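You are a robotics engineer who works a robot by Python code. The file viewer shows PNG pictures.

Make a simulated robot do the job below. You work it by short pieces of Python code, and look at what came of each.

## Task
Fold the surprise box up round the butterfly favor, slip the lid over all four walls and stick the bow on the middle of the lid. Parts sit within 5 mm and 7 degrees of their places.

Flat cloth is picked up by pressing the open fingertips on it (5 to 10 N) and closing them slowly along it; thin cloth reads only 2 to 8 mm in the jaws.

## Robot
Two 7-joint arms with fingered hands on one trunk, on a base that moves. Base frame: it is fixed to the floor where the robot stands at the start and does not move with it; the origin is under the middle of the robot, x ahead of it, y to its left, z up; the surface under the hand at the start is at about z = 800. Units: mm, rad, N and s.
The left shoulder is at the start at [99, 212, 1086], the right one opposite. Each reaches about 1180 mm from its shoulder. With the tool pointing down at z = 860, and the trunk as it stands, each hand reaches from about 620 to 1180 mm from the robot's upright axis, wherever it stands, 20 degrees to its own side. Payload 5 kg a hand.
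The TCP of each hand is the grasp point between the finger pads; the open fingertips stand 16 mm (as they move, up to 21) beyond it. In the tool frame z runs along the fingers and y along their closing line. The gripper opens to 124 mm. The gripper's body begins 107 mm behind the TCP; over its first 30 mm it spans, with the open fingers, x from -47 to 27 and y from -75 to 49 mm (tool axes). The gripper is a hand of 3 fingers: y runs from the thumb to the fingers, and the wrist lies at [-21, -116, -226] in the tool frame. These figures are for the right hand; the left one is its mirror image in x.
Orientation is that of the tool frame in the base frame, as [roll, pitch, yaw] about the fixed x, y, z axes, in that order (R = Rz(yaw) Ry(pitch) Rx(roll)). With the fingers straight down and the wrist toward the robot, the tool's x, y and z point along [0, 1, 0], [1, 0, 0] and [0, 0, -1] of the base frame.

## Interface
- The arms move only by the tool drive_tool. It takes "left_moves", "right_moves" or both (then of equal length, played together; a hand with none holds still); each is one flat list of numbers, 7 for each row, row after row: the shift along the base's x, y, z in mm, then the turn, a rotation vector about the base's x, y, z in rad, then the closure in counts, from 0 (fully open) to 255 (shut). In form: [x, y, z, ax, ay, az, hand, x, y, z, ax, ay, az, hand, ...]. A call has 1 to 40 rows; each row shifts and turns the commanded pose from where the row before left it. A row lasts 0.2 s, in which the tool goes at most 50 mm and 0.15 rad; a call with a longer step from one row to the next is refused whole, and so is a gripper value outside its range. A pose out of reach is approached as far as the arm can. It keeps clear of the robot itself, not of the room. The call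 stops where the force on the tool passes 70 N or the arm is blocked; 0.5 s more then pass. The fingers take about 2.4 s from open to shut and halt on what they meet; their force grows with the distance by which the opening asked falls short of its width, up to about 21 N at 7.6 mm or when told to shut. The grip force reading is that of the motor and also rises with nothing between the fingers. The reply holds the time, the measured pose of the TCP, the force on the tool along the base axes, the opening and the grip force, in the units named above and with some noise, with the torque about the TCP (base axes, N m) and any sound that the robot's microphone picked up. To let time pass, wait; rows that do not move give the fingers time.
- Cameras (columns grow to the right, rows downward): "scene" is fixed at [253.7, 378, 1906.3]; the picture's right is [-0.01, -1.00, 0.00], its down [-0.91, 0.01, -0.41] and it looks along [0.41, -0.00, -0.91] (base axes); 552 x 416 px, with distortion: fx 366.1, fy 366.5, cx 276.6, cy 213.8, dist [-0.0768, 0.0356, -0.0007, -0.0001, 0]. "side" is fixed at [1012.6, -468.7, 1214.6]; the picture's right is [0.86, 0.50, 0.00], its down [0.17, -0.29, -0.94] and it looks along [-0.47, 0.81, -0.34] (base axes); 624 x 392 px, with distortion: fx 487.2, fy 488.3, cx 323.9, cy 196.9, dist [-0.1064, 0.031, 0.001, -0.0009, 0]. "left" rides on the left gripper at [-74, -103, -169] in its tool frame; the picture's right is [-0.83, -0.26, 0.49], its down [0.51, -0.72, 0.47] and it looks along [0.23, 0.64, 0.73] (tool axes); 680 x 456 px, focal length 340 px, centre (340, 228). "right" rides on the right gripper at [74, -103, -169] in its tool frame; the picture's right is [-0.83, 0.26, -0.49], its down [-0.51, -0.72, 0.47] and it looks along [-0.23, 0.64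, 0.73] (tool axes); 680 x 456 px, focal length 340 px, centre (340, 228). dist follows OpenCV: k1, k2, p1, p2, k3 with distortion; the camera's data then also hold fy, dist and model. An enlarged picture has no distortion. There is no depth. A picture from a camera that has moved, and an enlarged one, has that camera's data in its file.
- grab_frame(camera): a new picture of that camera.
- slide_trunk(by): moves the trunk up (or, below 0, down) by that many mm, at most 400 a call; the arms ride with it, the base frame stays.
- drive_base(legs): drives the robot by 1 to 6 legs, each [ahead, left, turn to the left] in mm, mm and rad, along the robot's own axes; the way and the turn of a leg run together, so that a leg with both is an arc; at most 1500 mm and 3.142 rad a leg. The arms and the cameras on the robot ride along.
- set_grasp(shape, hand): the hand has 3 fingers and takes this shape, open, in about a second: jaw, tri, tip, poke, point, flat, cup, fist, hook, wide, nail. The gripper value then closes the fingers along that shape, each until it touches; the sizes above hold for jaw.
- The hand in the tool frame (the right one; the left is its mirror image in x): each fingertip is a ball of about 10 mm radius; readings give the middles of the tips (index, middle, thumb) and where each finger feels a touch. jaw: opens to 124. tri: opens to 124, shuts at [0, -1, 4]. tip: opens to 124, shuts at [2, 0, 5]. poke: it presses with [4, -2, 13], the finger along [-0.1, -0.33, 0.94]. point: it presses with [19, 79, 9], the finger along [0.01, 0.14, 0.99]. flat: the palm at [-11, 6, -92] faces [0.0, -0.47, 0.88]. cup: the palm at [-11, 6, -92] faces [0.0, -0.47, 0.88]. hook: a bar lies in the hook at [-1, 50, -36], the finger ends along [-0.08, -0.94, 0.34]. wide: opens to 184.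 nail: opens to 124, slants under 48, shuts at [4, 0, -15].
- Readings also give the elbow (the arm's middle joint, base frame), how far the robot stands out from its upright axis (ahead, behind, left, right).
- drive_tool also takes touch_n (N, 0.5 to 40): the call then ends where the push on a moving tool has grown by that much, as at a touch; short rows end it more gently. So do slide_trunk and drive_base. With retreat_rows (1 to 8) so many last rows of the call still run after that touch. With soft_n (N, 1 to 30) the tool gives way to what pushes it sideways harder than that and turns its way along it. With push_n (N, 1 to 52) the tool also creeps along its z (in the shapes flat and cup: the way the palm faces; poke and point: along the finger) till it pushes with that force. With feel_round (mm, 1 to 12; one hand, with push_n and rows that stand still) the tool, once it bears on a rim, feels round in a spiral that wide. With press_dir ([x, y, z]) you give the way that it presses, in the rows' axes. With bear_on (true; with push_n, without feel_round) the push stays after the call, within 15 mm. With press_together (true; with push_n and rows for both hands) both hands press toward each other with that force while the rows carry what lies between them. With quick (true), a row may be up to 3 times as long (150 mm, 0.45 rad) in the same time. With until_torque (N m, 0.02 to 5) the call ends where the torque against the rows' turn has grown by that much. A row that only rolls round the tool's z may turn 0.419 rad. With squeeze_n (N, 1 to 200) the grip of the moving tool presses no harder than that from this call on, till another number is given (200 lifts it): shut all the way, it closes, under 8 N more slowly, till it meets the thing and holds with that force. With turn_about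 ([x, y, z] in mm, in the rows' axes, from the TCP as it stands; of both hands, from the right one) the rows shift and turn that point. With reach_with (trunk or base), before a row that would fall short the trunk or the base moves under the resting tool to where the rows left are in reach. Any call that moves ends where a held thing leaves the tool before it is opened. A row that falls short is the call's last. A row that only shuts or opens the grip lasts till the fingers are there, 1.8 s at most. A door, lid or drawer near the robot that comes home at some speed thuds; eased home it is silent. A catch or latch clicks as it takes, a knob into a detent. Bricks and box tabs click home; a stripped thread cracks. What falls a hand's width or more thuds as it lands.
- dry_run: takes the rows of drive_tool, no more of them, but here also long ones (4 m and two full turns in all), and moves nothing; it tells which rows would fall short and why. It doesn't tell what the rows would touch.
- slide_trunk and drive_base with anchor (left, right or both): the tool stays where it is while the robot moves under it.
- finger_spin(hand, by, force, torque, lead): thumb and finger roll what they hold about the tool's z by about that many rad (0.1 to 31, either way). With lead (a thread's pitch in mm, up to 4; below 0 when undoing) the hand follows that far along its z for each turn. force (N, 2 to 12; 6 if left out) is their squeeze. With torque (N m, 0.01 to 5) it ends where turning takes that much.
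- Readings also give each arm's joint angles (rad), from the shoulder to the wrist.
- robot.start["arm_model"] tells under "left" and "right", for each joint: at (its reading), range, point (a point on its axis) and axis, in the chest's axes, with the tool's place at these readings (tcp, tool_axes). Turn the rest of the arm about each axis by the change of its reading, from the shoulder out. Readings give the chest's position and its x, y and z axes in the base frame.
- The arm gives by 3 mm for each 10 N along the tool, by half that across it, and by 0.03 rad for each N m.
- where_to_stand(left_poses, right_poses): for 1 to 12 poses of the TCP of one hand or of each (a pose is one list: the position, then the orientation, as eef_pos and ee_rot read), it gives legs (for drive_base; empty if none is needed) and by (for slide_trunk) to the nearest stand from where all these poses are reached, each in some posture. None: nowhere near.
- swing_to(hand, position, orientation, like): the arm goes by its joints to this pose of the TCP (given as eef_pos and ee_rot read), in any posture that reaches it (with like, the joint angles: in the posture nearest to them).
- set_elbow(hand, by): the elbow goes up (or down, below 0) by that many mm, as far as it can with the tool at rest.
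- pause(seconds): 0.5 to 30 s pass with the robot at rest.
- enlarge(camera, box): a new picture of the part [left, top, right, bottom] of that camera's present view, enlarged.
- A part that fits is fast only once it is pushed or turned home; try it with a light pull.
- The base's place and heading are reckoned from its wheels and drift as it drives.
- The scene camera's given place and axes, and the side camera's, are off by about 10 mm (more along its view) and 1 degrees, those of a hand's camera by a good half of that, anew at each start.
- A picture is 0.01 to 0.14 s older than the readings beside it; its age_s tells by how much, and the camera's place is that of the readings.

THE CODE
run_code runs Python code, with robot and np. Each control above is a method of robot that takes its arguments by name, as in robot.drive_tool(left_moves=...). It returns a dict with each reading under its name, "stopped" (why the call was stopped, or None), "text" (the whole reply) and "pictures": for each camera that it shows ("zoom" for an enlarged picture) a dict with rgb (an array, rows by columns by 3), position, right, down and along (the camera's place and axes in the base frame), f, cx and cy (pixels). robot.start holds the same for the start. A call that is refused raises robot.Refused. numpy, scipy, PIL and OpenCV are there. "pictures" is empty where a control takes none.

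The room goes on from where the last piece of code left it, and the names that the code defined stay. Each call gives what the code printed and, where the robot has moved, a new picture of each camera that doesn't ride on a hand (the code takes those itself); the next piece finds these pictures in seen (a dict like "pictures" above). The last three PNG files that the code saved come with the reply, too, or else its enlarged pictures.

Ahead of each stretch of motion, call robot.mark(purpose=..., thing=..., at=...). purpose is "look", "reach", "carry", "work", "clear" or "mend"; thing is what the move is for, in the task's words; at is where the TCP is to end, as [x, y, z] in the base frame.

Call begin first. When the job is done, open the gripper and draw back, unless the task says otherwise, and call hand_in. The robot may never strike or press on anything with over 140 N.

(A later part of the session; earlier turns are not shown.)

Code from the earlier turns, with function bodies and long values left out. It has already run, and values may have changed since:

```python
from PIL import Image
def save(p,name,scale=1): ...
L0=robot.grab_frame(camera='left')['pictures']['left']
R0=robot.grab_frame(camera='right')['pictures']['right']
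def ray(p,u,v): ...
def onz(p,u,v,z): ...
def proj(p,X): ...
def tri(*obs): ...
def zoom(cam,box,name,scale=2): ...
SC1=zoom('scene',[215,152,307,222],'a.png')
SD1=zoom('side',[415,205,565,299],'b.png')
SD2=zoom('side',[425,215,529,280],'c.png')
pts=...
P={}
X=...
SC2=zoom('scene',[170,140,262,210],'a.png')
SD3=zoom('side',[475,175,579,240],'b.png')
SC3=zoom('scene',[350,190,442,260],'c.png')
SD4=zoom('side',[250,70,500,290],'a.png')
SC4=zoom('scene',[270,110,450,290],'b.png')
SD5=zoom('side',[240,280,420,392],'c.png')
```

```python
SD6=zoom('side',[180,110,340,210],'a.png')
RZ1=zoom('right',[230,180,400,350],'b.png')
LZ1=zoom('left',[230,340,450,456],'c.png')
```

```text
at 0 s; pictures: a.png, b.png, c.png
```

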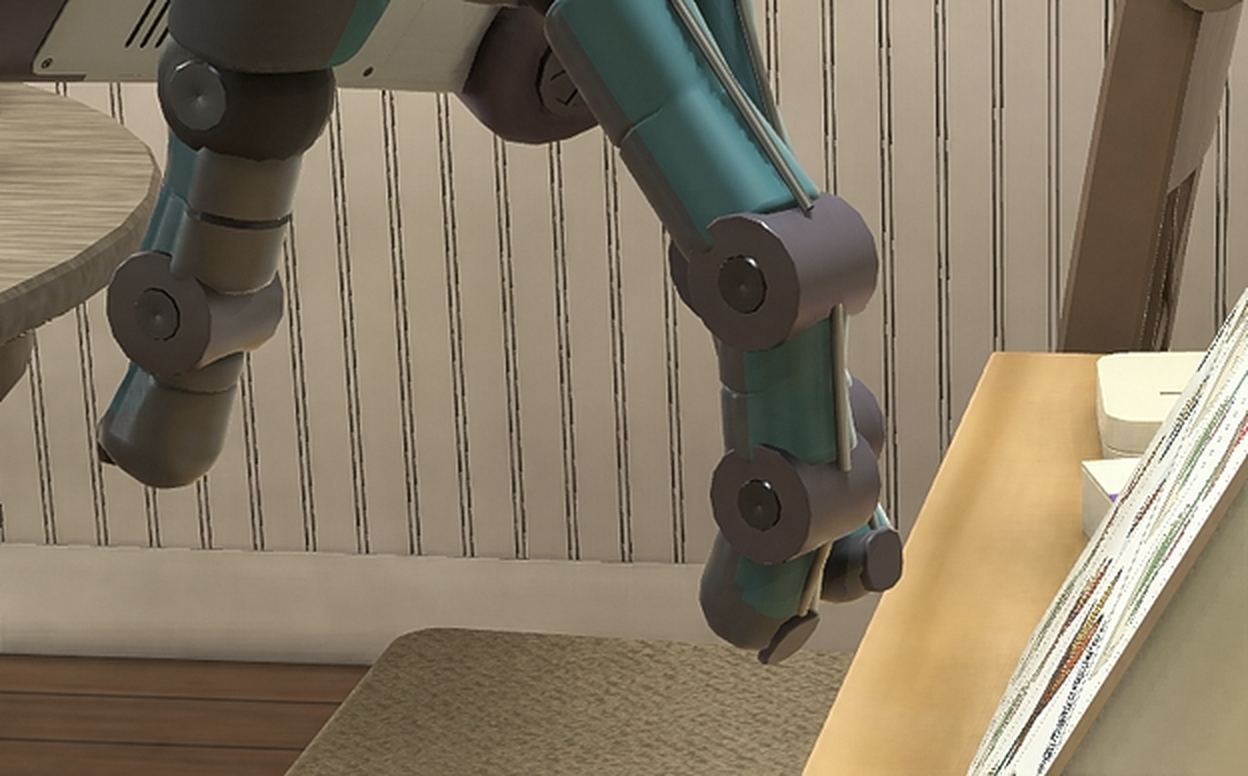

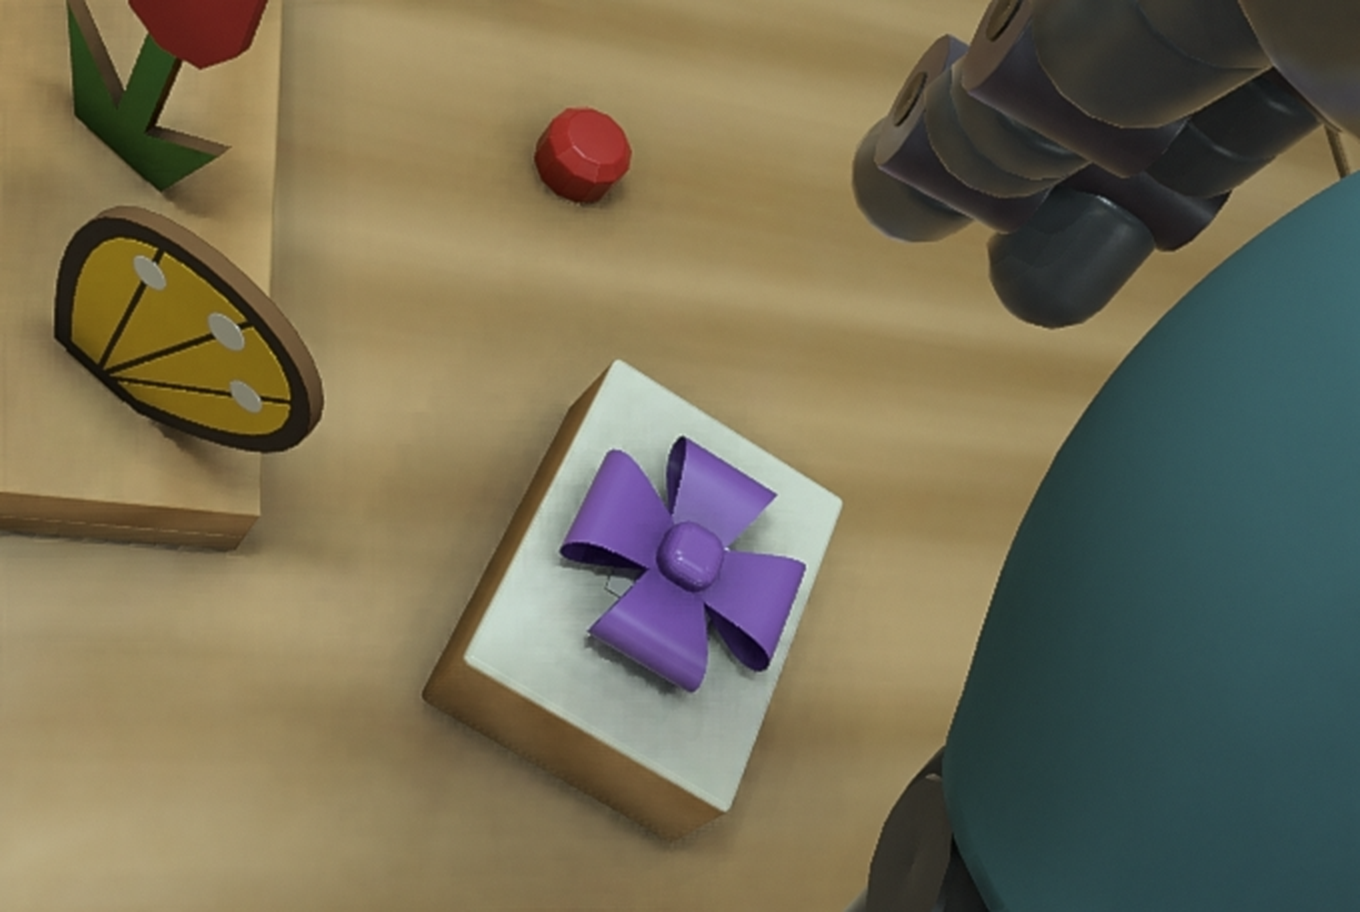

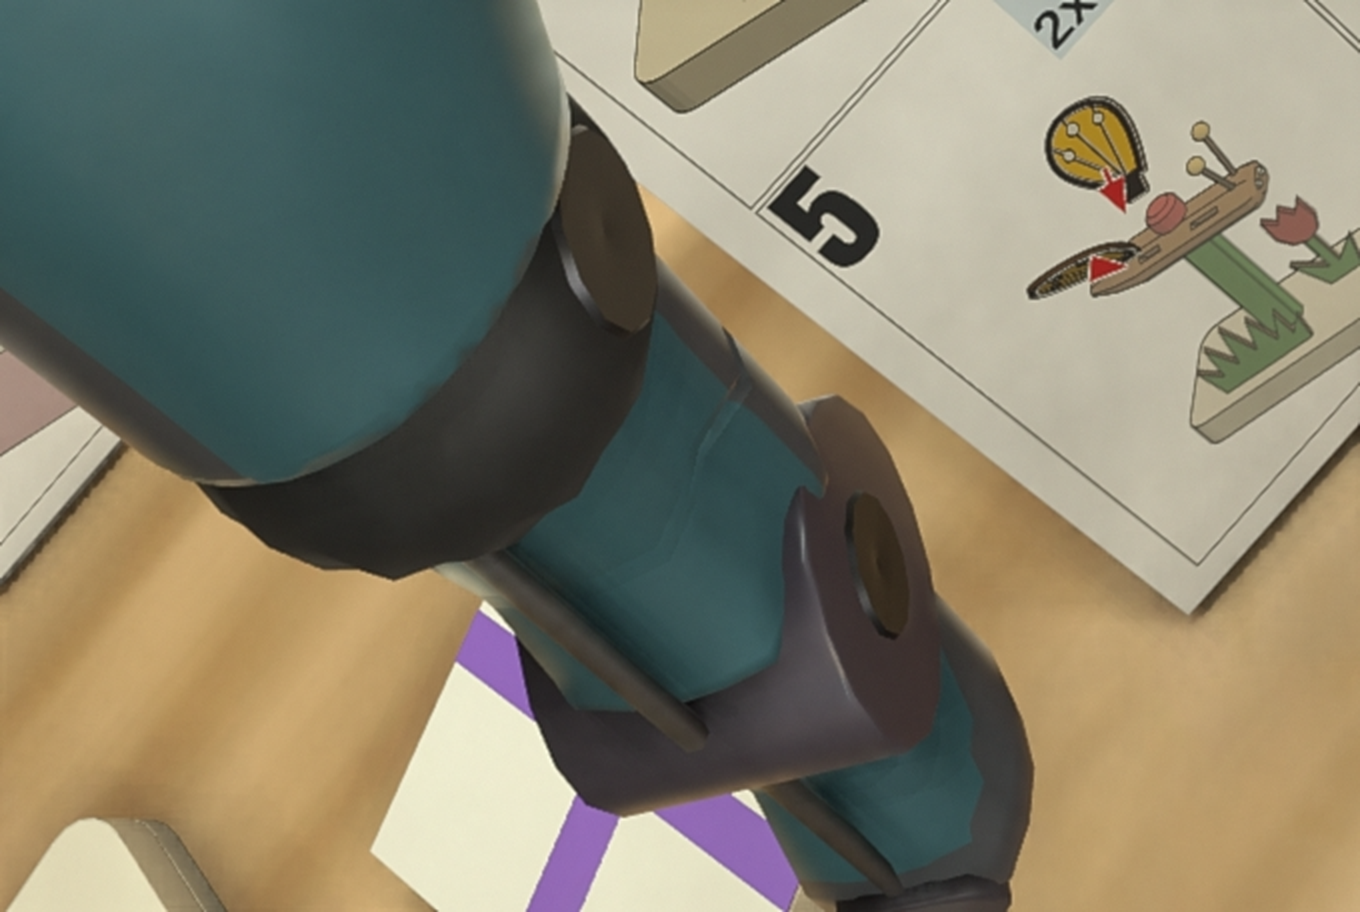

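```python
SD7=zoom('side',[260,20,380,100],'a.png')
SC5=zoom('scene',[20,160,260,340],'b.png')
LZ2=zoom('left',[500,0,680,180],'c.png')
```

```text
at 0 s; pictures: a.png, b.png, c.png
```

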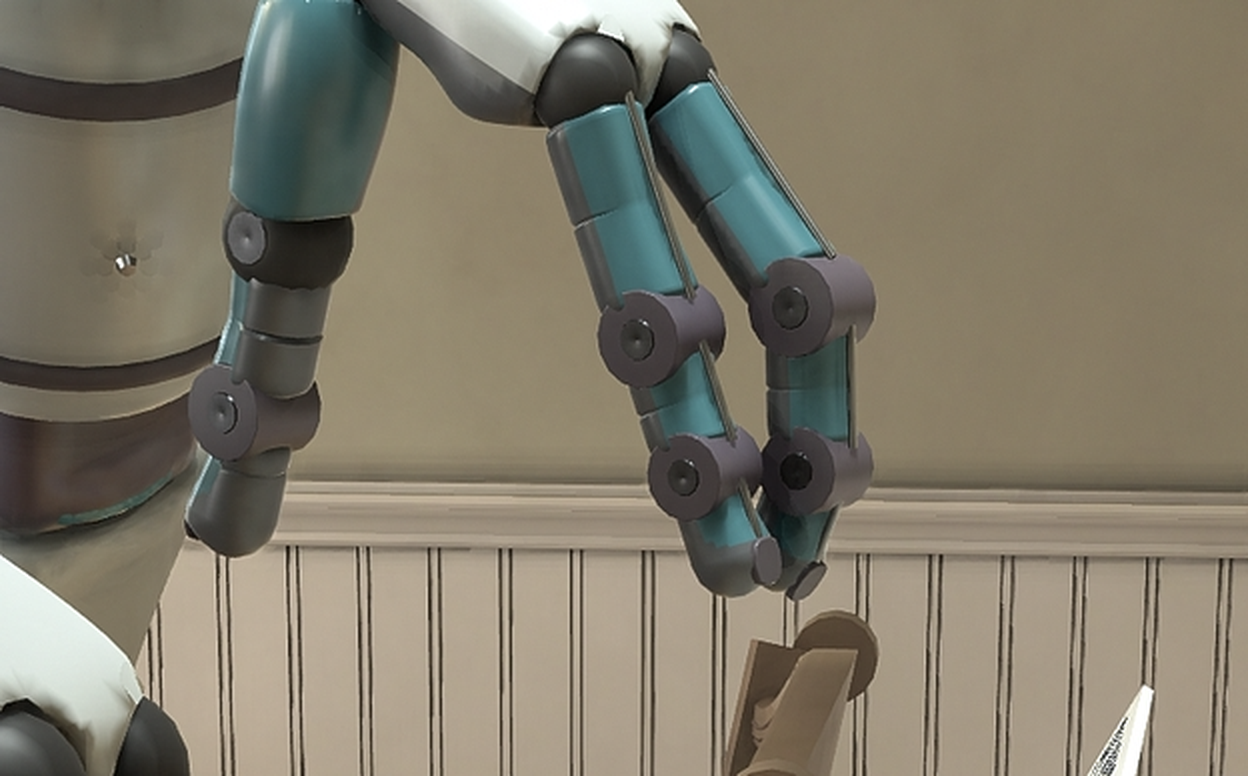

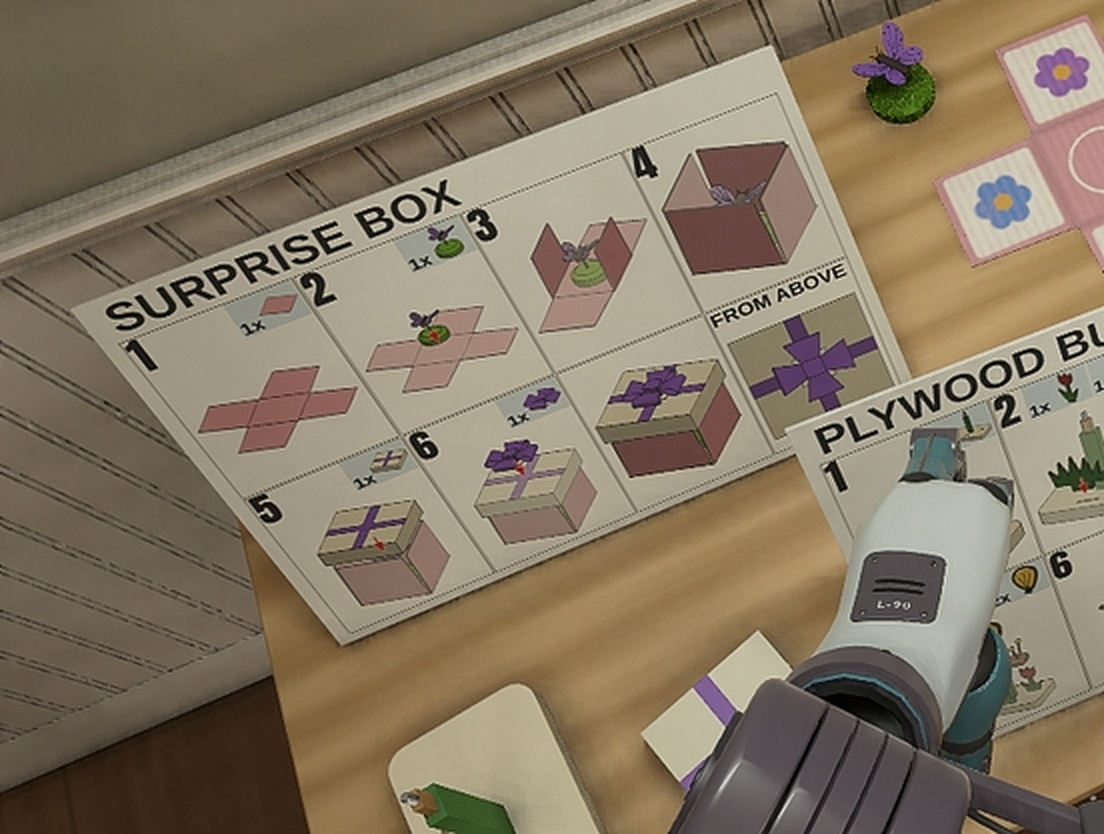

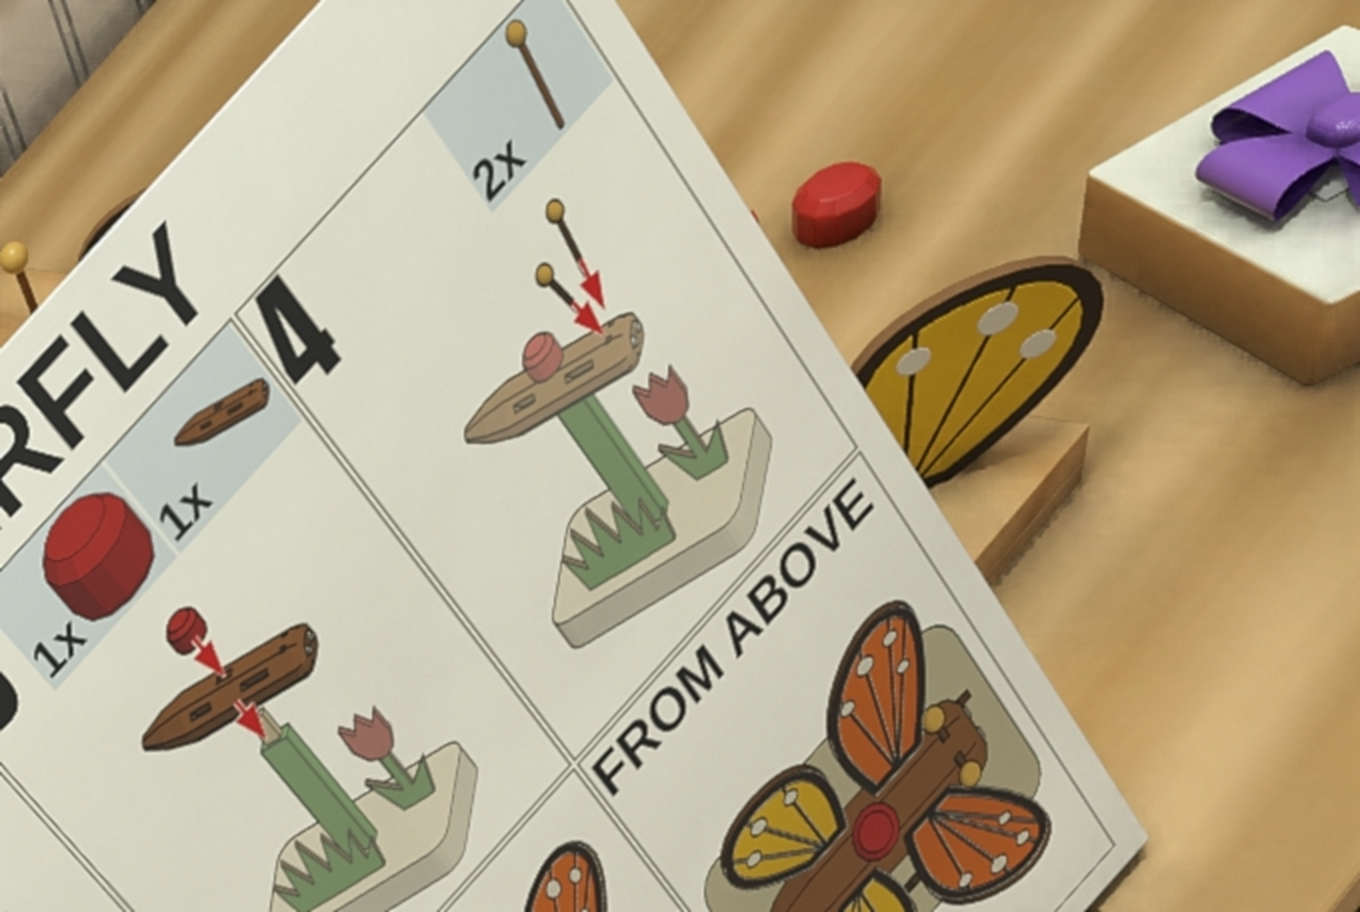

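```python
from scipy.spatial.transform import Rotation as Rot
from scipy.optimize import least_squares
for p in (SC1,SC2,SC3,SC4,SC5): p['cam']='scene'
for p in (SD1,SD2,SD3,SD4,SD5,SD6,SD7): p['cam']='side'
for p in (R0,RZ1): p['cam']='right'
for p in (L0,LZ1,LZ2): p['cam']='left'
CAMS=['scene','side','left','right']
CAL={c:np.zeros(6) for c in CAMS}
def cc(p,cal=None):
    c=(cal or CAL)[p['cam']]
    M=np.array([p['right'],p['down'],p['along']],float).T
    U,_,Vt=np.linalg.svd(M); M=U@Vt
    M2=M@Rot.from_rotvec(c[3:]).as_matrix()
    return dict(position=np.array(p['position'])+M@c[:3],right=M2[:,0],down=M2[:,1],along=M2[:,2],f=p['f'],cx=p['cx'],cy=p['cy'])
def RM(rpy): return Rot.from_euler('xyz',rpy).as_matrix()
def tipw(r,h,i): return np.array(r[h+'_eef_pos'])+RM(r[h+'_ee_rot'])@np.array(r[h+'_fingertips'][i])
OBS={}   # name -> list of (pic,u,v) in picture px
def ob(name,p,u,v,s=2): OBS.setdefault(name,[]).append((p,(u+0.5)/s-0.5,(v+0.5)/s-0.5))
for k,(a,b) in pts.items(): ob(k,SC1,*a); ob(k,SD1,*b)
for n,l in {'blkFL':[(SC3,418,304),(SD5,667,329),(RZ1,618,360),(LZ2,1088,174)],'blkFR':[(SC3,667,315),(SD5,470,516),(RZ1,843,499),(LZ2,1345,26)],
 'blkNR':[(SC3,700,612),(SD5,100,357),(RZ1,728,812)],'blkNL':[(SC3,441,602),(SD5,314,193),(RZ1,464,661),(LZ2,1328,304)],
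 'blkNLb':[(SC3,416,636),(RZ1,422,697),(LZ2,1308,384)],'blkFLb':[(SC3,392,346),(SD5,665,455),(RZ1,568,410)],'blkNRb':[(SC3,668,648),(SD5,106,479),(RZ1,676,842)],
 'red':[(SC3,277,110),(SD5,1041,419),(RZ1,588,146),(LZ2,838,183)],'knot':[(SC3,571,433),(SD5,385,279),(RZ1,694,552)],
 'rackNR':[(SC3,236,575),(SD5,489,128),(RZ1,260,516),(LZ2,1089,426)],
 'psTR':[(SC4,461,398),(SD4,589,205)],'psBR':[(SC4,498,761),(SD4,276,707),(LZ2,1147,839)],'psTL':[(SC5,785,428),(SD4,617,79)],
 'ssTR':[(SC5,770,46),(SD4,1008,99)],'ssTL':[(SC5,70,311),(SD4,899,30)],'ssBL':[(SC5,342,644),(SD4,705,318)],
 'lidA':[(SC5,641,735),(LZ1,370,851)],'lidB':[(SC5,759,630),(LZ1,483,600)],
 'Ri':[(RZ1,912,180),(SD6,845,548)],'Rm':[(RZ1,1053,265),(SD6,755,597)],'Rt':[(SD6,165,432)],
 'Lt':[(SD7,235,513)],'Li':[(SD7,727,558)]}.items():
    for o in l: ob(n,*o)
s=robot.start
KNOWN={'Ri':tipw(s,'right',0),'Rm':tipw(s,'right',1),'Rt':tipw(s,'right',2),'Lt':tipw(s,'left',2),'Li':tipw(s,'left',0)}
HT={k:1.3 for k in pts}; HT.update({'blkNLb':0,'blkFLb':0,'blkNRb':0})
ZT=[800.,4.]
def BA(verbose=True,sig=1.0):
    global CAL,X,ztab
    names=list(OBS)
    x0=[]
    for n in names:
        if n in KNOWN: x0.append(KNOWN[n])
        elif len(OBS[n])>1: x0.append(tri(*[(cc(p),u,v) for p,u,v in OBS[n]])[0])
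        else: p,u,v=OBS[n][0]; x0.append(onz(cc(p),u,v,800))
    x0=np.r_[np.concatenate([CAL[c] for c in CAMS]),ZT[0],np.ravel(x0)]
    def f(x,det=False):
        cal={c:x[6*i:6*i+6] for i,c in enumerate(CAMS)}; zt=x[24]; Xs=x[25:].reshape(-1,3)
        out=[];cache={};D={}
        for c in CAMS:
            k=1 if c in('scene','side') else 0.55
            out+=list(cal[c][:3]/(k*np.array([6,6,10])))+list(cal[c][3:]/(k*0.011))
        out.append((zt-ZT[0])/ZT[1])
        for n,Xp in zip(names,Xs):
            for p,u,v in OBS[n]:
                if id(p) not in cache: cache[id(p)]=cc(p,cal)
                q=cache[id(p)]; dist=np.linalg.norm(Xp-q['position'])
                e=(proj(q,Xp)-[u,v])*dist/q['f']
                out+=list(e/np.hypot(0.35*sig,0.7*dist/q['f'])); D.setdefault(n,[]).append((p['cam'],np.round(e,1).tolist()))
            if n in KNOWN: out+=list((Xp-KNOWN[n])/1.0)
            if n in HT: out.append((Xp[2]-zt-HT[n])/0.5)
        return D if det else np.array(out)
    sol=least_squares(f,x0,loss='soft_l1',x_scale='jac')
    x=sol.x; CAL={c:x[6*i:6*i+6] for i,c in enumerate(CAMS)}; ztab=x[24]; X=dict(zip(names,x[25:].reshape(-1,3)))
    for c in CAMS: print(c,CAL[c][:3],np.degrees(CAL[c][3:]))
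    print('ztab',ztab,'cost',sol.cost)
    if verbose:
        D=f(x,True)
        for n in names: print(n,X[n],D[n])
BA()
```

```text
scene [ 1.98  2.64 -4.25] [ 1.41 -0.25  0.17]
side [-0.55 -1.93  1.14] [ 0.07  0.58 -0.05]
left [-2.88 -2.23 -0.3 ] [ 0.04 -0.13 -0.36]
right [-0.94 -0.34 -3.46] [-0.07  0.37  0.61]
ztab 801.2307505466624 cost 64.15489508637901
blue_far [838.64 566.11 802.54] [('scene', [-0.1, -0.2]), ('side', [-0.2, 0.1])]
blue_near [765.75 531.85 802.63] [('scene', [0.1, 0.3]), ('side', [0.2, 0.0])]
pur_l [957.13 522.87 802.64] [('scene', [-0.1, -0.1]), ('side', [-0.1, 0.2])]
pur_r [991.13 449.87 802.42] [('scene', [0.2, 0.4]), ('side', [0.2, -0.2])]
teal_near [874.14 297.4  802.55] [('scene', [0.0, 0.1]), ('side', [0.1, -0.0])]
b_bp [878.03 490.74 802.55] [('scene', [0.0, 0.1]), ('side', [0.1, -0.0])]
b_pt [915.81 409.82 802.46] [('scene', [0.0, 0.0]), ('side', [0.0, -0.1])]
b_to [835.25 372.34 802.47] [('scene', [-0.0, -0.2]), ('side', [-0.1, 0.0])]
b_ob [797.92 453.54 802.44] [('scene', [-0.1, -0.4]), ('side', [-0.3, 0.0])]
fblue [819.81 511.27 802.49] [('scene', [-0.0, -0.1]), ('side', [-0.0, -0.0])]
fpur [935.75 468.36 802.54] [('scene', [0.1, 0.3]), ('side', [0.2, -0.1])]
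for [777.2  394.78 802.56] [('scene', [0.0, 0.1]), ('side', [0.1, -0.0])]
fteal [894.39 352.78 802.42] [('scene', [-0.1, -0.8]), ('side', [-0.4, 0.0])]
circ [856.42 431.97 802.62] [('scene', [-0.0, 0.1]), ('side', [0.0, 0.1])]
blkFL [754.41  21.83 829.94] [('scene', [-0.2, 0.0]), ('side', [0.2, 0.1]), ('right', [-0.5, 0.2]), ('left', [0.2, -0.9])]
blkFR [750.39 -46.83 830.16] [('scene', [-0.0, -0.2]), ('side', [0.0, 0.0]), ('right', [-0.2, 0.9]), ('left', [-0.3, -0.4])]
blkNR [662.22 -41.59 829.76] [('scene', [0.0, 0.0]), ('side', [-0.1, 0.0]), ('right', [-0.0, -0.2])]
blkNL [666.05  27.52 829.63] [('scene', [-0.0, -0.1]), ('side', [0.0, 0.1]), ('right', [-0.3, -0.3]), ('left', [0.5, 0.0])]
blkNLb [666.77  26.68 801.49] [('scene', [0.0, 0.1]), ('right', [0.4, 0.1]), ('left', [-0.2, 0.5])]
blkFLb [754.53  21.43 800.82] [('scene', [-0.1, 0.4]), ('side', [0.2, -0.3]), ('right', [0.8, -0.0])]
blkNRb [662.55 -42.11 801.44] [('scene', [0.1, 0.1]), ('side', [-0.1, 0.2]), ('right', [-0.2, -0.1])]
red [822.8   49.05 816.6 ] [('scene', [0.3, -0.0]), ('side', [-0.4, 0.0]), ('right', [0.5, -0.6]), ('left', [-0.4, 1.4])]
knot [708.32  -9.48 844.43] [('scene', [-0.1, 0.4]), ('side', [0.2, -0.0]), ('right', [0.3, -0.0])]
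rackNR [677.97  79.64 821.39] [('scene', [-0.2, -0.4]), ('side', [0.1, 0.1]), ('right', [-0.3, 0.4]), ('left', [0.2, -0.3])]
psTR [ 703.39  206.45 1065.32] [('scene', [0.0, 0.1]), ('side', [0.0, -0.0])]
psBR [564.94 150.82 804.91] [('scene', [1.9, -1.5]), ('side', [-0.3, -0.2]), ('left', [-0.1, 0.3])]
psTL [ 545.37  592.98 1066.59] [('scene', [0.3, 0.7]), ('side', [1.1, -0.3])]
ssTR [ 793.17  626.18 1067.18] [('scene', [-0.1, -0.2]), ('side', [-0.2, 0.1])]
ssTL [ 620.62 1007.11 1066.24] [('scene', [-0.1, -0.3]), ('side', [-0.4, 0.2])]
ssBL [485.78 944.6  808.97] [('scene', [0.1, 0.2]), ('side', [0.2, -0.1])]
lidA [421.1  725.97 834.49] [('scene', [0.1, -0.9]), ('left', [0.0, 0.1])]
lidB [430.97 629.48 926.33] [('scene', [-0.4, 38.3]), ('left', [-0.0, -0.2])]
Ri [ 671.78   34.54 1021.2 ] [('right', [-0.0, -0.5]), ('side', [-0.6, 0.2])]
Rm [ 672.08    9.12 1020.26] [('right', [-0.0, 0.3]), ('side', [0.3, -0.2])]
Rt [ 527.99   25.21 1023.04] [('side', [-0.1, 0.0])]
Lt [ 350.59  483.69 1106.65] [('side', [0.0, 0.0])]
Li [ 492.81  474.77 1104.54] [('side', [0.1, -0.0])]
at 0 s; pictures: none, as the robot has not moved
```

```python
del OBS['lidB']
BA(False)
C=(X['b_bp']+X['b_pt']+X['b_to']+X['b_ob'])/4
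d=(X['fpur']-X['for']); th=np.arctan2(d[1],d[0]); d2=(X['fblue']-X['fteal']); print(np.degrees(th),np.degrees(np.arctan2(d2[1],d2[0]))-90, C)
U=np.array([np.cos(th),np.sin(th),0]);V=np.array([-np.sin(th),np.cos(th),0]);Z=np.array([0,0,1.])
def loc(Xp): q=np.array(Xp)-C; return np.array([q@U,q@V,Xp[2]])
for n in X: print(n,X[n],loc(X[n]))
def o2(p,u,v,z): return onz(cc(p),u/2,v/2,z)
def t2(*l): return tri(*[(cc(p),u/2,v/2) for p,u,v in l])
print('ply plate back right',loc(o2(SD4,657,733,803)),'back left',loc(o2(SD4,662,447,803)))
print('ply strut foot',loc(o2(SD4,641,656,803)),loc(o2(SD4,646,487,803)))
print('ss plate',loc(o2(SD4,1026,497,803)),loc(o2(SD4,738,487,803)))
print('rack',loc(o2(SC4,222,143,821.4)),loc(o2(SC4,497,625,821.4)),loc(o2(SC4,590,592,821.4)))
for n,l in {'ball1':[(SC4,314,178),(SD1,1168,578)],'ball2':[(SC4,419,356),(SD1,234,530)],'grass':[(SC4,377,284),(SD1,605,487)],'wingY':[(SC4,358,216),(SD1,865,453)],'wingO':[(SC4,440,377),(SD1,45,225)],
  'fav_head':[(SC2,478,364),(SD3,660,350)],'fav_tail':[(SC2,550,398),(SD3,575,374)],'fwR':[(SC2,502,271),(SD3,800,331)],'fwL':[(SC2,406,397),(SD3,566,252)],'hwL':[(SC2,538,436),(SD3,487,315)],'hwR':[(SC2,593,348),(SD3,690,360)]}.items():
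    Xp,res=t2(*l); print(n,Xp,loc(Xp),res)
print('table back edge',loc(o2(SC2,218,376,801)),loc(o2(SC2,1100,36,801)),'front',loc(o2(SC4,490,830,801)),loc(o2(SC4,775,700,801)))
for u,v in [(432,570),(620,652),(738,590),(500,628)]: print('favor base',o2(SD3,u,v,801.2))
for u,v in [(443,470),(535,543),(628,450)]: print('favor base sc',o2(SC2,u,v,801.2),o2(SC2,u,v,815))
print('lid',[ (o2(SC5,u,v,830),loc(o2(SC5,u,v,830))) for u,v in [(641,735),(759,630)]])
```

```text
scene [ 3.08  1.81 -3.4 ] [ 1.37 -0.28  0.17]
side [-0.57 -1.85  1.52] [ 0.08  0.58 -0.03]
left [-3.24 -1.34 -1.48] [ 0.11 -0.18 -0.36]
right [-1.03 -0.31 -3.41] [-0.06  0.4   0.58]
ztab 801.4167241168383 cost 23.99967060361707
24.897424150716663 25.198205836692196 [856.62 431.1  802.67]
blue_far [838.54 565.49 802.73] [ 40.17 129.51 802.73]
blue_near [765.72 531.25 802.83] [-40.29 129.11 802.83]
pur_l [956.91 522.28 802.81] [129.35  40.49 802.81]
pur_r [990.87 449.36 802.59] [129.46 -39.96 802.59]
teal_near [873.99 297.01 802.73] [ -40.7  -128.94  802.73]
b_bp [877.88 490.18 802.73] [ 44.16  44.64 802.73]
b_pt [915.63 409.33 802.64] [ 44.35 -44.59 802.64]
b_to [835.14 371.89 802.66] [-44.42 -44.67 802.66]
b_ob [797.85 453.01 802.64] [-44.09  44.62 802.64]
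fblue [819.72 510.69 802.68] [  0.03  87.73 802.68]
fpur [935.55 467.82 802.71] [ 87.05   0.08 802.71]
for [777.14 394.3  802.76] [-87.59   0.08 802.76]
fteal [894.23 352.34 802.6 ] [  0.95 -87.28 802.6 ]
circ [856.29 431.46 802.81] [ -0.16   0.46 802.81]
blkFL [754.37  21.71 830.14] [-265.1  -328.3   830.14]
blkFR [750.34 -46.95 830.42] [-297.67 -388.88  830.42]
blkNR [662.25 -41.66 829.97] [-375.34 -347.    829.97]
blkNL [666.04  27.39 829.81] [-342.83 -285.96  829.81]
blkNLb [666.78  26.54 801.65] [-342.52 -287.04  801.65]
blkFLb [754.48  21.31 801.02] [-265.17 -328.7   801.02]
blkNRb [662.58 -42.18 801.66] [-375.26 -347.61  801.66]
red [822.73  48.98 816.74] [-191.61 -332.34  816.74]
knot [708.31  -9.58 844.61] [-320.05 -337.28  844.61]
rackNR [677.97  79.52 821.54] [-310.07 -243.69  821.54]
psTR [ 703.53  206.   1065.35] [-233.64 -139.72 1065.35]
psBR [564.76 150.92 804.9 ] [-382.7  -131.27  804.9 ]
psTL [ 545.7   592.19 1066.66] [-214.21  277.01 1066.66]
ssTR [ 793.24  625.36 1067.19] [  24.29  202.89 1067.19]
ssTL [ 620.88 1006.14 1066.31] [  28.25  620.85 1066.31]
ssBL [485.99 943.79 809.23] [-120.35  621.08  809.23]
lidA [419.68 723.7  839.47] [-273.15  449.36  839.47]
Ri [ 671.78   34.51 1021.21] [-334.62 -281.91 1021.21]
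Rm [ 672.09    9.09 1020.28] [-345.05 -305.1  1020.28]
Rt [ 528.02   25.25 1023.05] [-468.93 -229.8  1023.05]
Lt [ 350.61  483.7  1106.64] [-436.85  260.73 1106.64]
Li [ 492.8   474.76 1104.5 ] [-311.63  192.76 1104.5 ]
ply plate back right [-191.29 -137.99  803.  ] back left [-172.14  282.92  803.  ]
ply strut foot [-196.78  -54.61  803.  ] [-186.21  200.63  803.  ]
ss plate [ 67.57 205.6  803.  ] [-123.79  206.46  803.  ]
rack [ 148.26 -182.12  821.4 ] [-302.13 -172.95  821.4 ] [-308.82 -244.07  821.4 ]
ball1 [1003.61  260.76  862.14] [  61.61 -216.4   862.14] [0. 0.]
ball2 [847.35 192.34 861.8 ] [-108.93 -212.67  861.8 ] [0.1 0.1]
grass [905.8  221.18 871.96] [ -43.78 -211.12  871.96] [3.3 3.3]
wingY [951.33 232.74 887.1 ] [   2.39 -219.8   887.1 ] [0.1 0.1]
wingO [803.66 189.75 915.23] [-149.65 -196.62  915.23] [3.4 3.4]
fav_head [922.17 604.66 849.59] [132.52 129.83 849.59] [0.3 0.3]
fav_tail [910.28 583.13 849.63] [112.67 115.31 849.63] [0.1 0.1]
fwR [946.19 597.47 860.46] [151.28 113.2  860.46] [0.1 0.1]
fwL [902.59 621.28 861.25] [121.75 153.15 861.25] [1. 1.]
hwL [893.13 584.29 857.66] [ 97.6  123.58 857.66] [0.5 0.5]
hwR [926.89 571.86 857.27] [122.99  98.1  857.27] [4.3 4.3]
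table back edge [194.31 198.52 801.  ] [193.38 -91.98 801.  ] front [-421.52 -101.97  801.  ] [-427.57 -325.52  801.  ]
favor base [889.33 594.89 801.2 ]
favor base [926.65 571.22 801.2 ]
favor base [942.   614.16 801.2 ]
favor base [905.35 571.79 801.2 ]
favor base sc [915.61 622.81 801.2 ] [907.32 619.72 815.  ]
favor base sc [890.34 593.83 801.2 ] [882.36 591.1  815.  ]
favor base sc [921.88 568.2  801.2 ] [913.52 565.79 815.  ]
lid [(array([421.03, 726.42, 830.  ]), array([-270.79,  451.25,  830.  ])), (array([488., 657., 830.]), array([-239.27,  360.09,  830.  ]))]
at 0 s; pictures: none, as the robot has not moved
```

```python
robot.mark(purpose='reach',thing='surprise box wall',at=[600,25,1026])
r=robot.set_grasp(shape='nail',hand='right'); print(r['right_fingertips'],r['right_gripper_width'])
r=robot.drive_tool(right_moves=[0,0,0,0,0,0,170]); print(r['text'])
rN=r
N1=zoom('side',[190,130,310,210],'a.png'); N1['cam']='side'
N2=zoom('right',[230,150,480,420],'b.png'); N2['cam']='right'
N3=zoom('scene',[380,180,472,250],'c.png'); N3['cam']='scene'
```

```text
[[1.6, 67.5, 4.4], [-14.0, -3.2, -51.4], [-0.5, -72.7, 2.8]] 119.0
time_s: 3.0
left_eef_pos: [422.7, 483.7, 1108.4]
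left_ee_rot: [3.142, -0.001, 1.571]
left_wrist_force: [0.1, 0.4, -0.2]
left_mean force: [0.1, -0.04, 0.1]
left_moment: [0.01, -0.01, 0.0]
left_gripper_width: 123.8
left_gripper_force: 0.1
left_shape: jaw
left_fingertips: [[-8.7, 70.6, 3.7], [16.1, 71.8, 5.0], [0.0, -72.1, 1.7]]
left_joint angles: [0.424, 1.299, 1.162, 2.314, 1.635, -1.904, 0.522]
left_elbow: [93.7, 678.1, 983.6]
right_eef_pos: [600.4, 25.4, 1025.7]
right_ee_rot: [-3.141, 0.001, 1.571]
right_wrist_force: [0.3, -0.1, 0.1]
right_mean force: [0.04, 0.03, 0.09]
right_moment: [-0.01, 0.0, 0.01]
right_gripper_width: 42.0
right_gripper_force: 0.0
right_shape: nail
right_fingertips: [[2.5, 30.5, -13.7], [-13.1, -4.0, -56.7], [2.4, -32.4, -15.6]]
right_joint angles: [2.142, 0.468, -1.093, 2.227, 1.108, -2.011, 1.501]
right_elbow: [540.8, -399.1, 1076.5]
right joints allow a turn about the tool's z of: [1.571, -4.363]
trunk travel left (down, up): [-275.0, 288.0]
robot x, y, heading: [-0.1, 0.6, 0.001]
stands out: [682.0, 297.0, 764.0, 485.0]
chest position: [83.0, 0.2, 1098.4]
chest axes: [[0.8074, 0.0, -0.59], [0.0, 1.0, 0.0], [0.59, 0.0, 0.8074]]
at 3 s; pictures: scene, side, a.png, b.png, c.png
```

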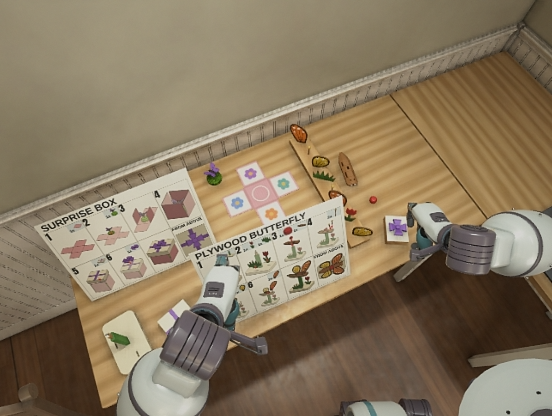

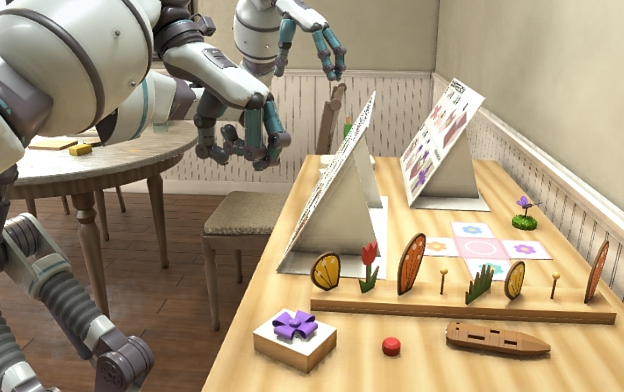

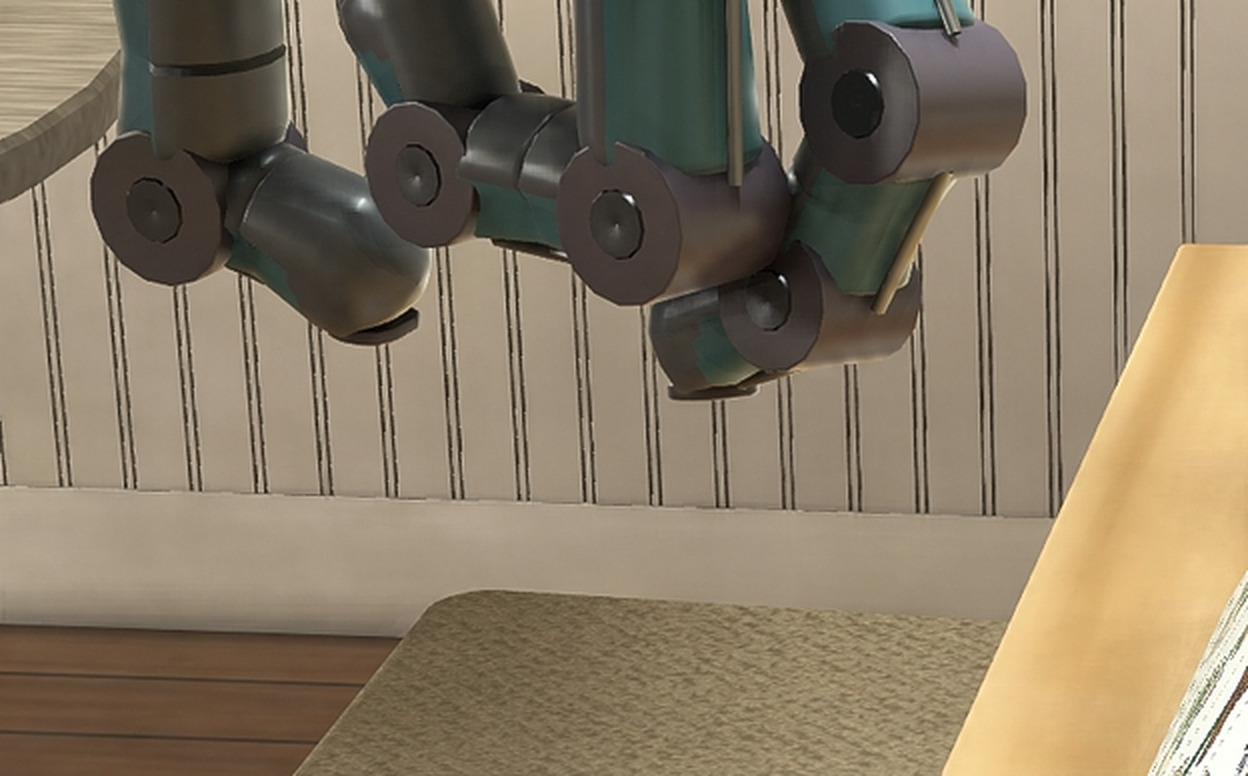

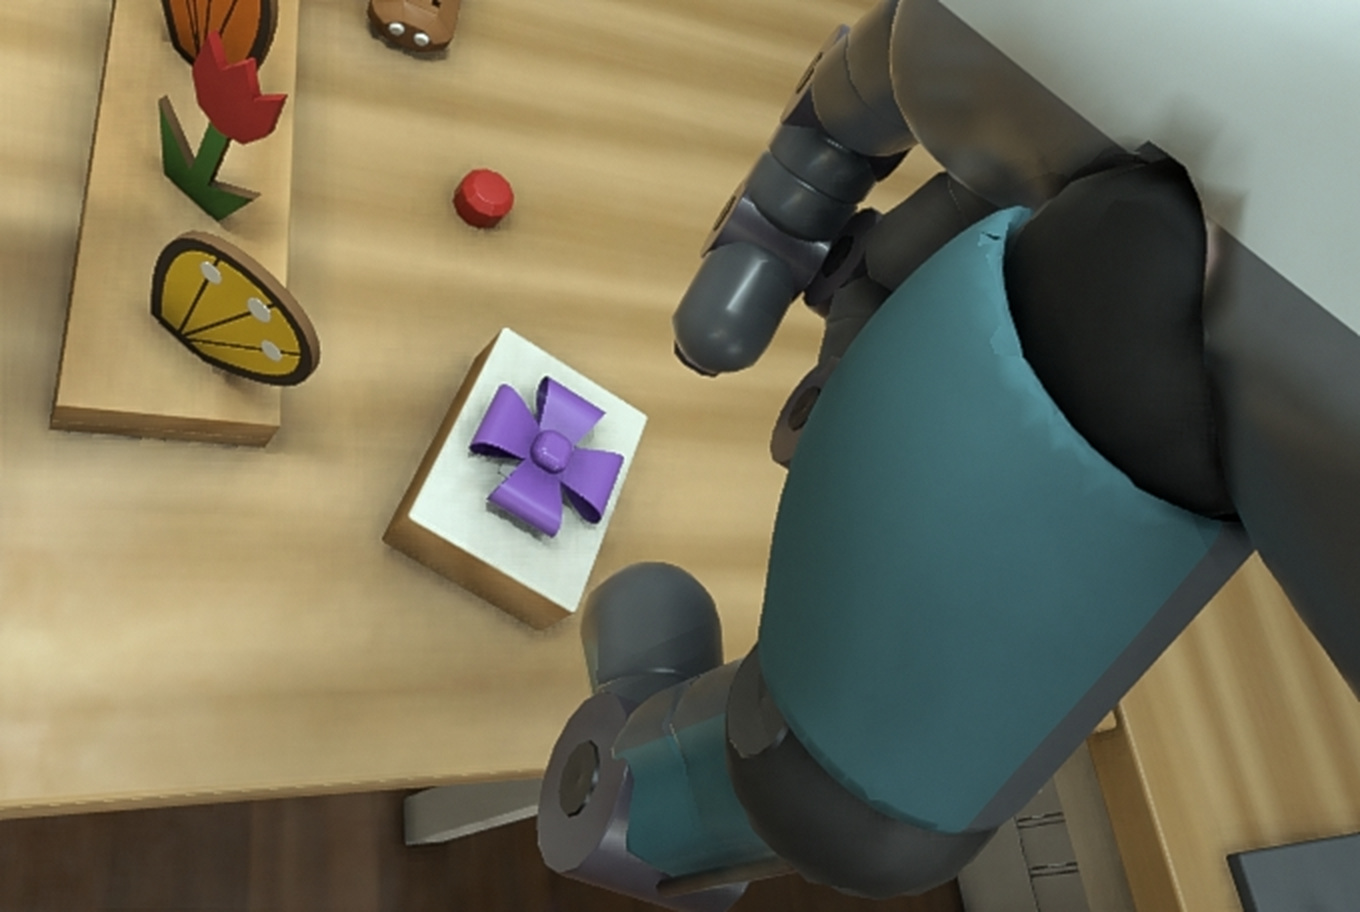

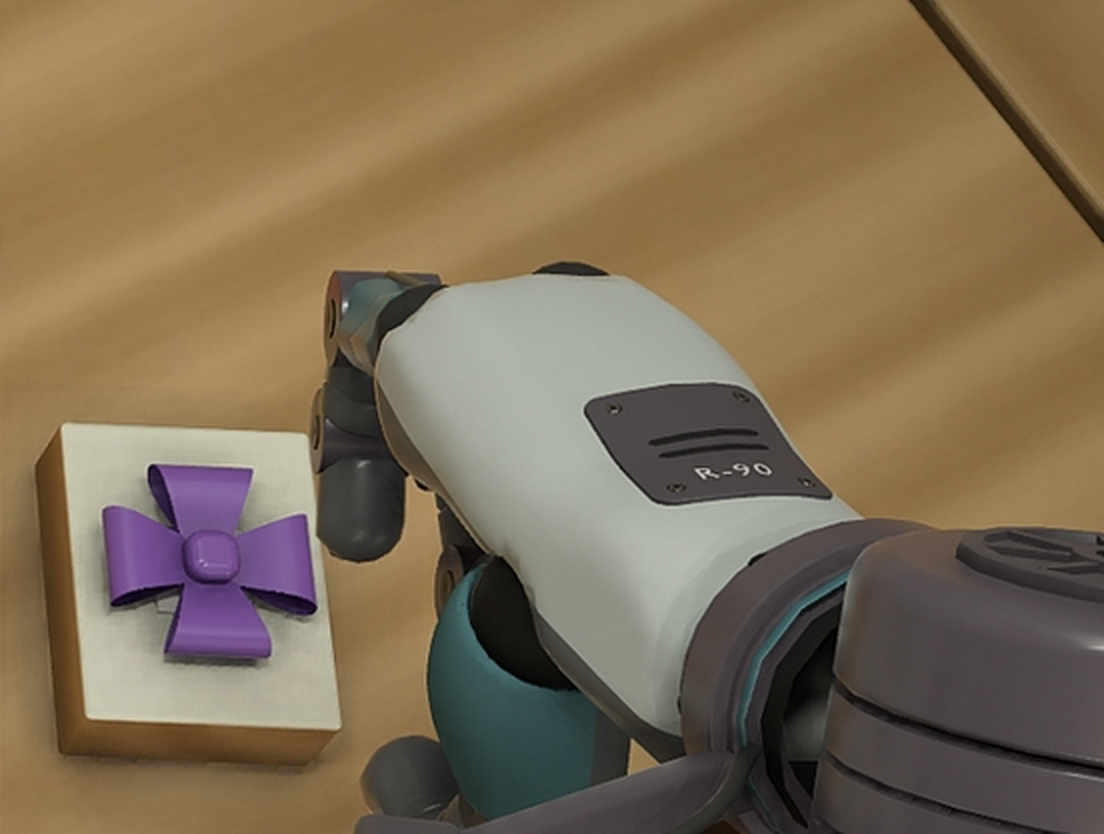

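```python
N4=zoom('side',[195,120,299,185],'a.png'); N4['cam']='side'
N5=zoom('side',[150,60,330,190],'b.png'); N5['cam']='side'
Rr=RM(rN['right_ee_rot']); Tr=np.array(rN['right_eef_pos'])
def ontoolx(p,u,v,x,R=Rr,T=Tr):
    o,d=ray(cc(p),u/2,v/2); o=R.T@(o-T); d=R.T@d
    return o+d*(x-o[0])/d[0]
for n,(u,v,x) in {'thumb DIP face':(153,209,-10),'thumb ball':(368,268,2.4),'thumb nail tip':(412,322,2.4),'thumb nail back':(335,335,2.4),'idx DIP face':(768,301,-8),'idx PIP face':(857,103,-9),'idx ball':(700,335,2.5),'idx nail tip':(670,394,2.5),'idx nail back':(757,390,2.5),'mid PIP face':(616,224,-26),'mid DIP face':(419,176,-24)}.items():
    print(n,ontoolx(N1,u,v,x))
for i in range(3): print(proj(cc(N1),tipw(rN,'right',i))*2, proj(cc(N2),tipw(rN,'right',i))*2,proj(cc(N3),tipw(rN,'right',i))*2)
im=Image.fromarray(N4['rgb']).crop((60,130,460,330)).resize((1600,800),Image.BICUBIC); im.save('c.png')
```

```text
thumb DIP face [-10.   -58.44 -21.8 ]
thumb ball [  2.4  -30.08 -14.14]
thumb nail tip [  2.4  -22.57  -7.25]
thumb nail back [  2.4  -37.15  -3.21]
idx DIP face [ -8.    48.07 -22.82]
idx PIP face [ -9.    64.17 -51.67]
idx ball [  2.5   28.48 -12.73]
idx nail tip [ 2.5  22.87 -3.46]
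idx nail back [ 2.5 37.8 -6.3]
mid PIP face [-26.    37.65 -35.95]
mid DIP face [-24.     3.35 -37.51]
[711.62 330.22] [723.5  330.24] [354.95 523.6 ]
[420.85  12.67] [924.39 433.35] [522.48 589.89]
[354.78 255.95] [651.31 635.29] [406.65 785.23]
at 3 s; pictures: a.png, b.png, c.png
```

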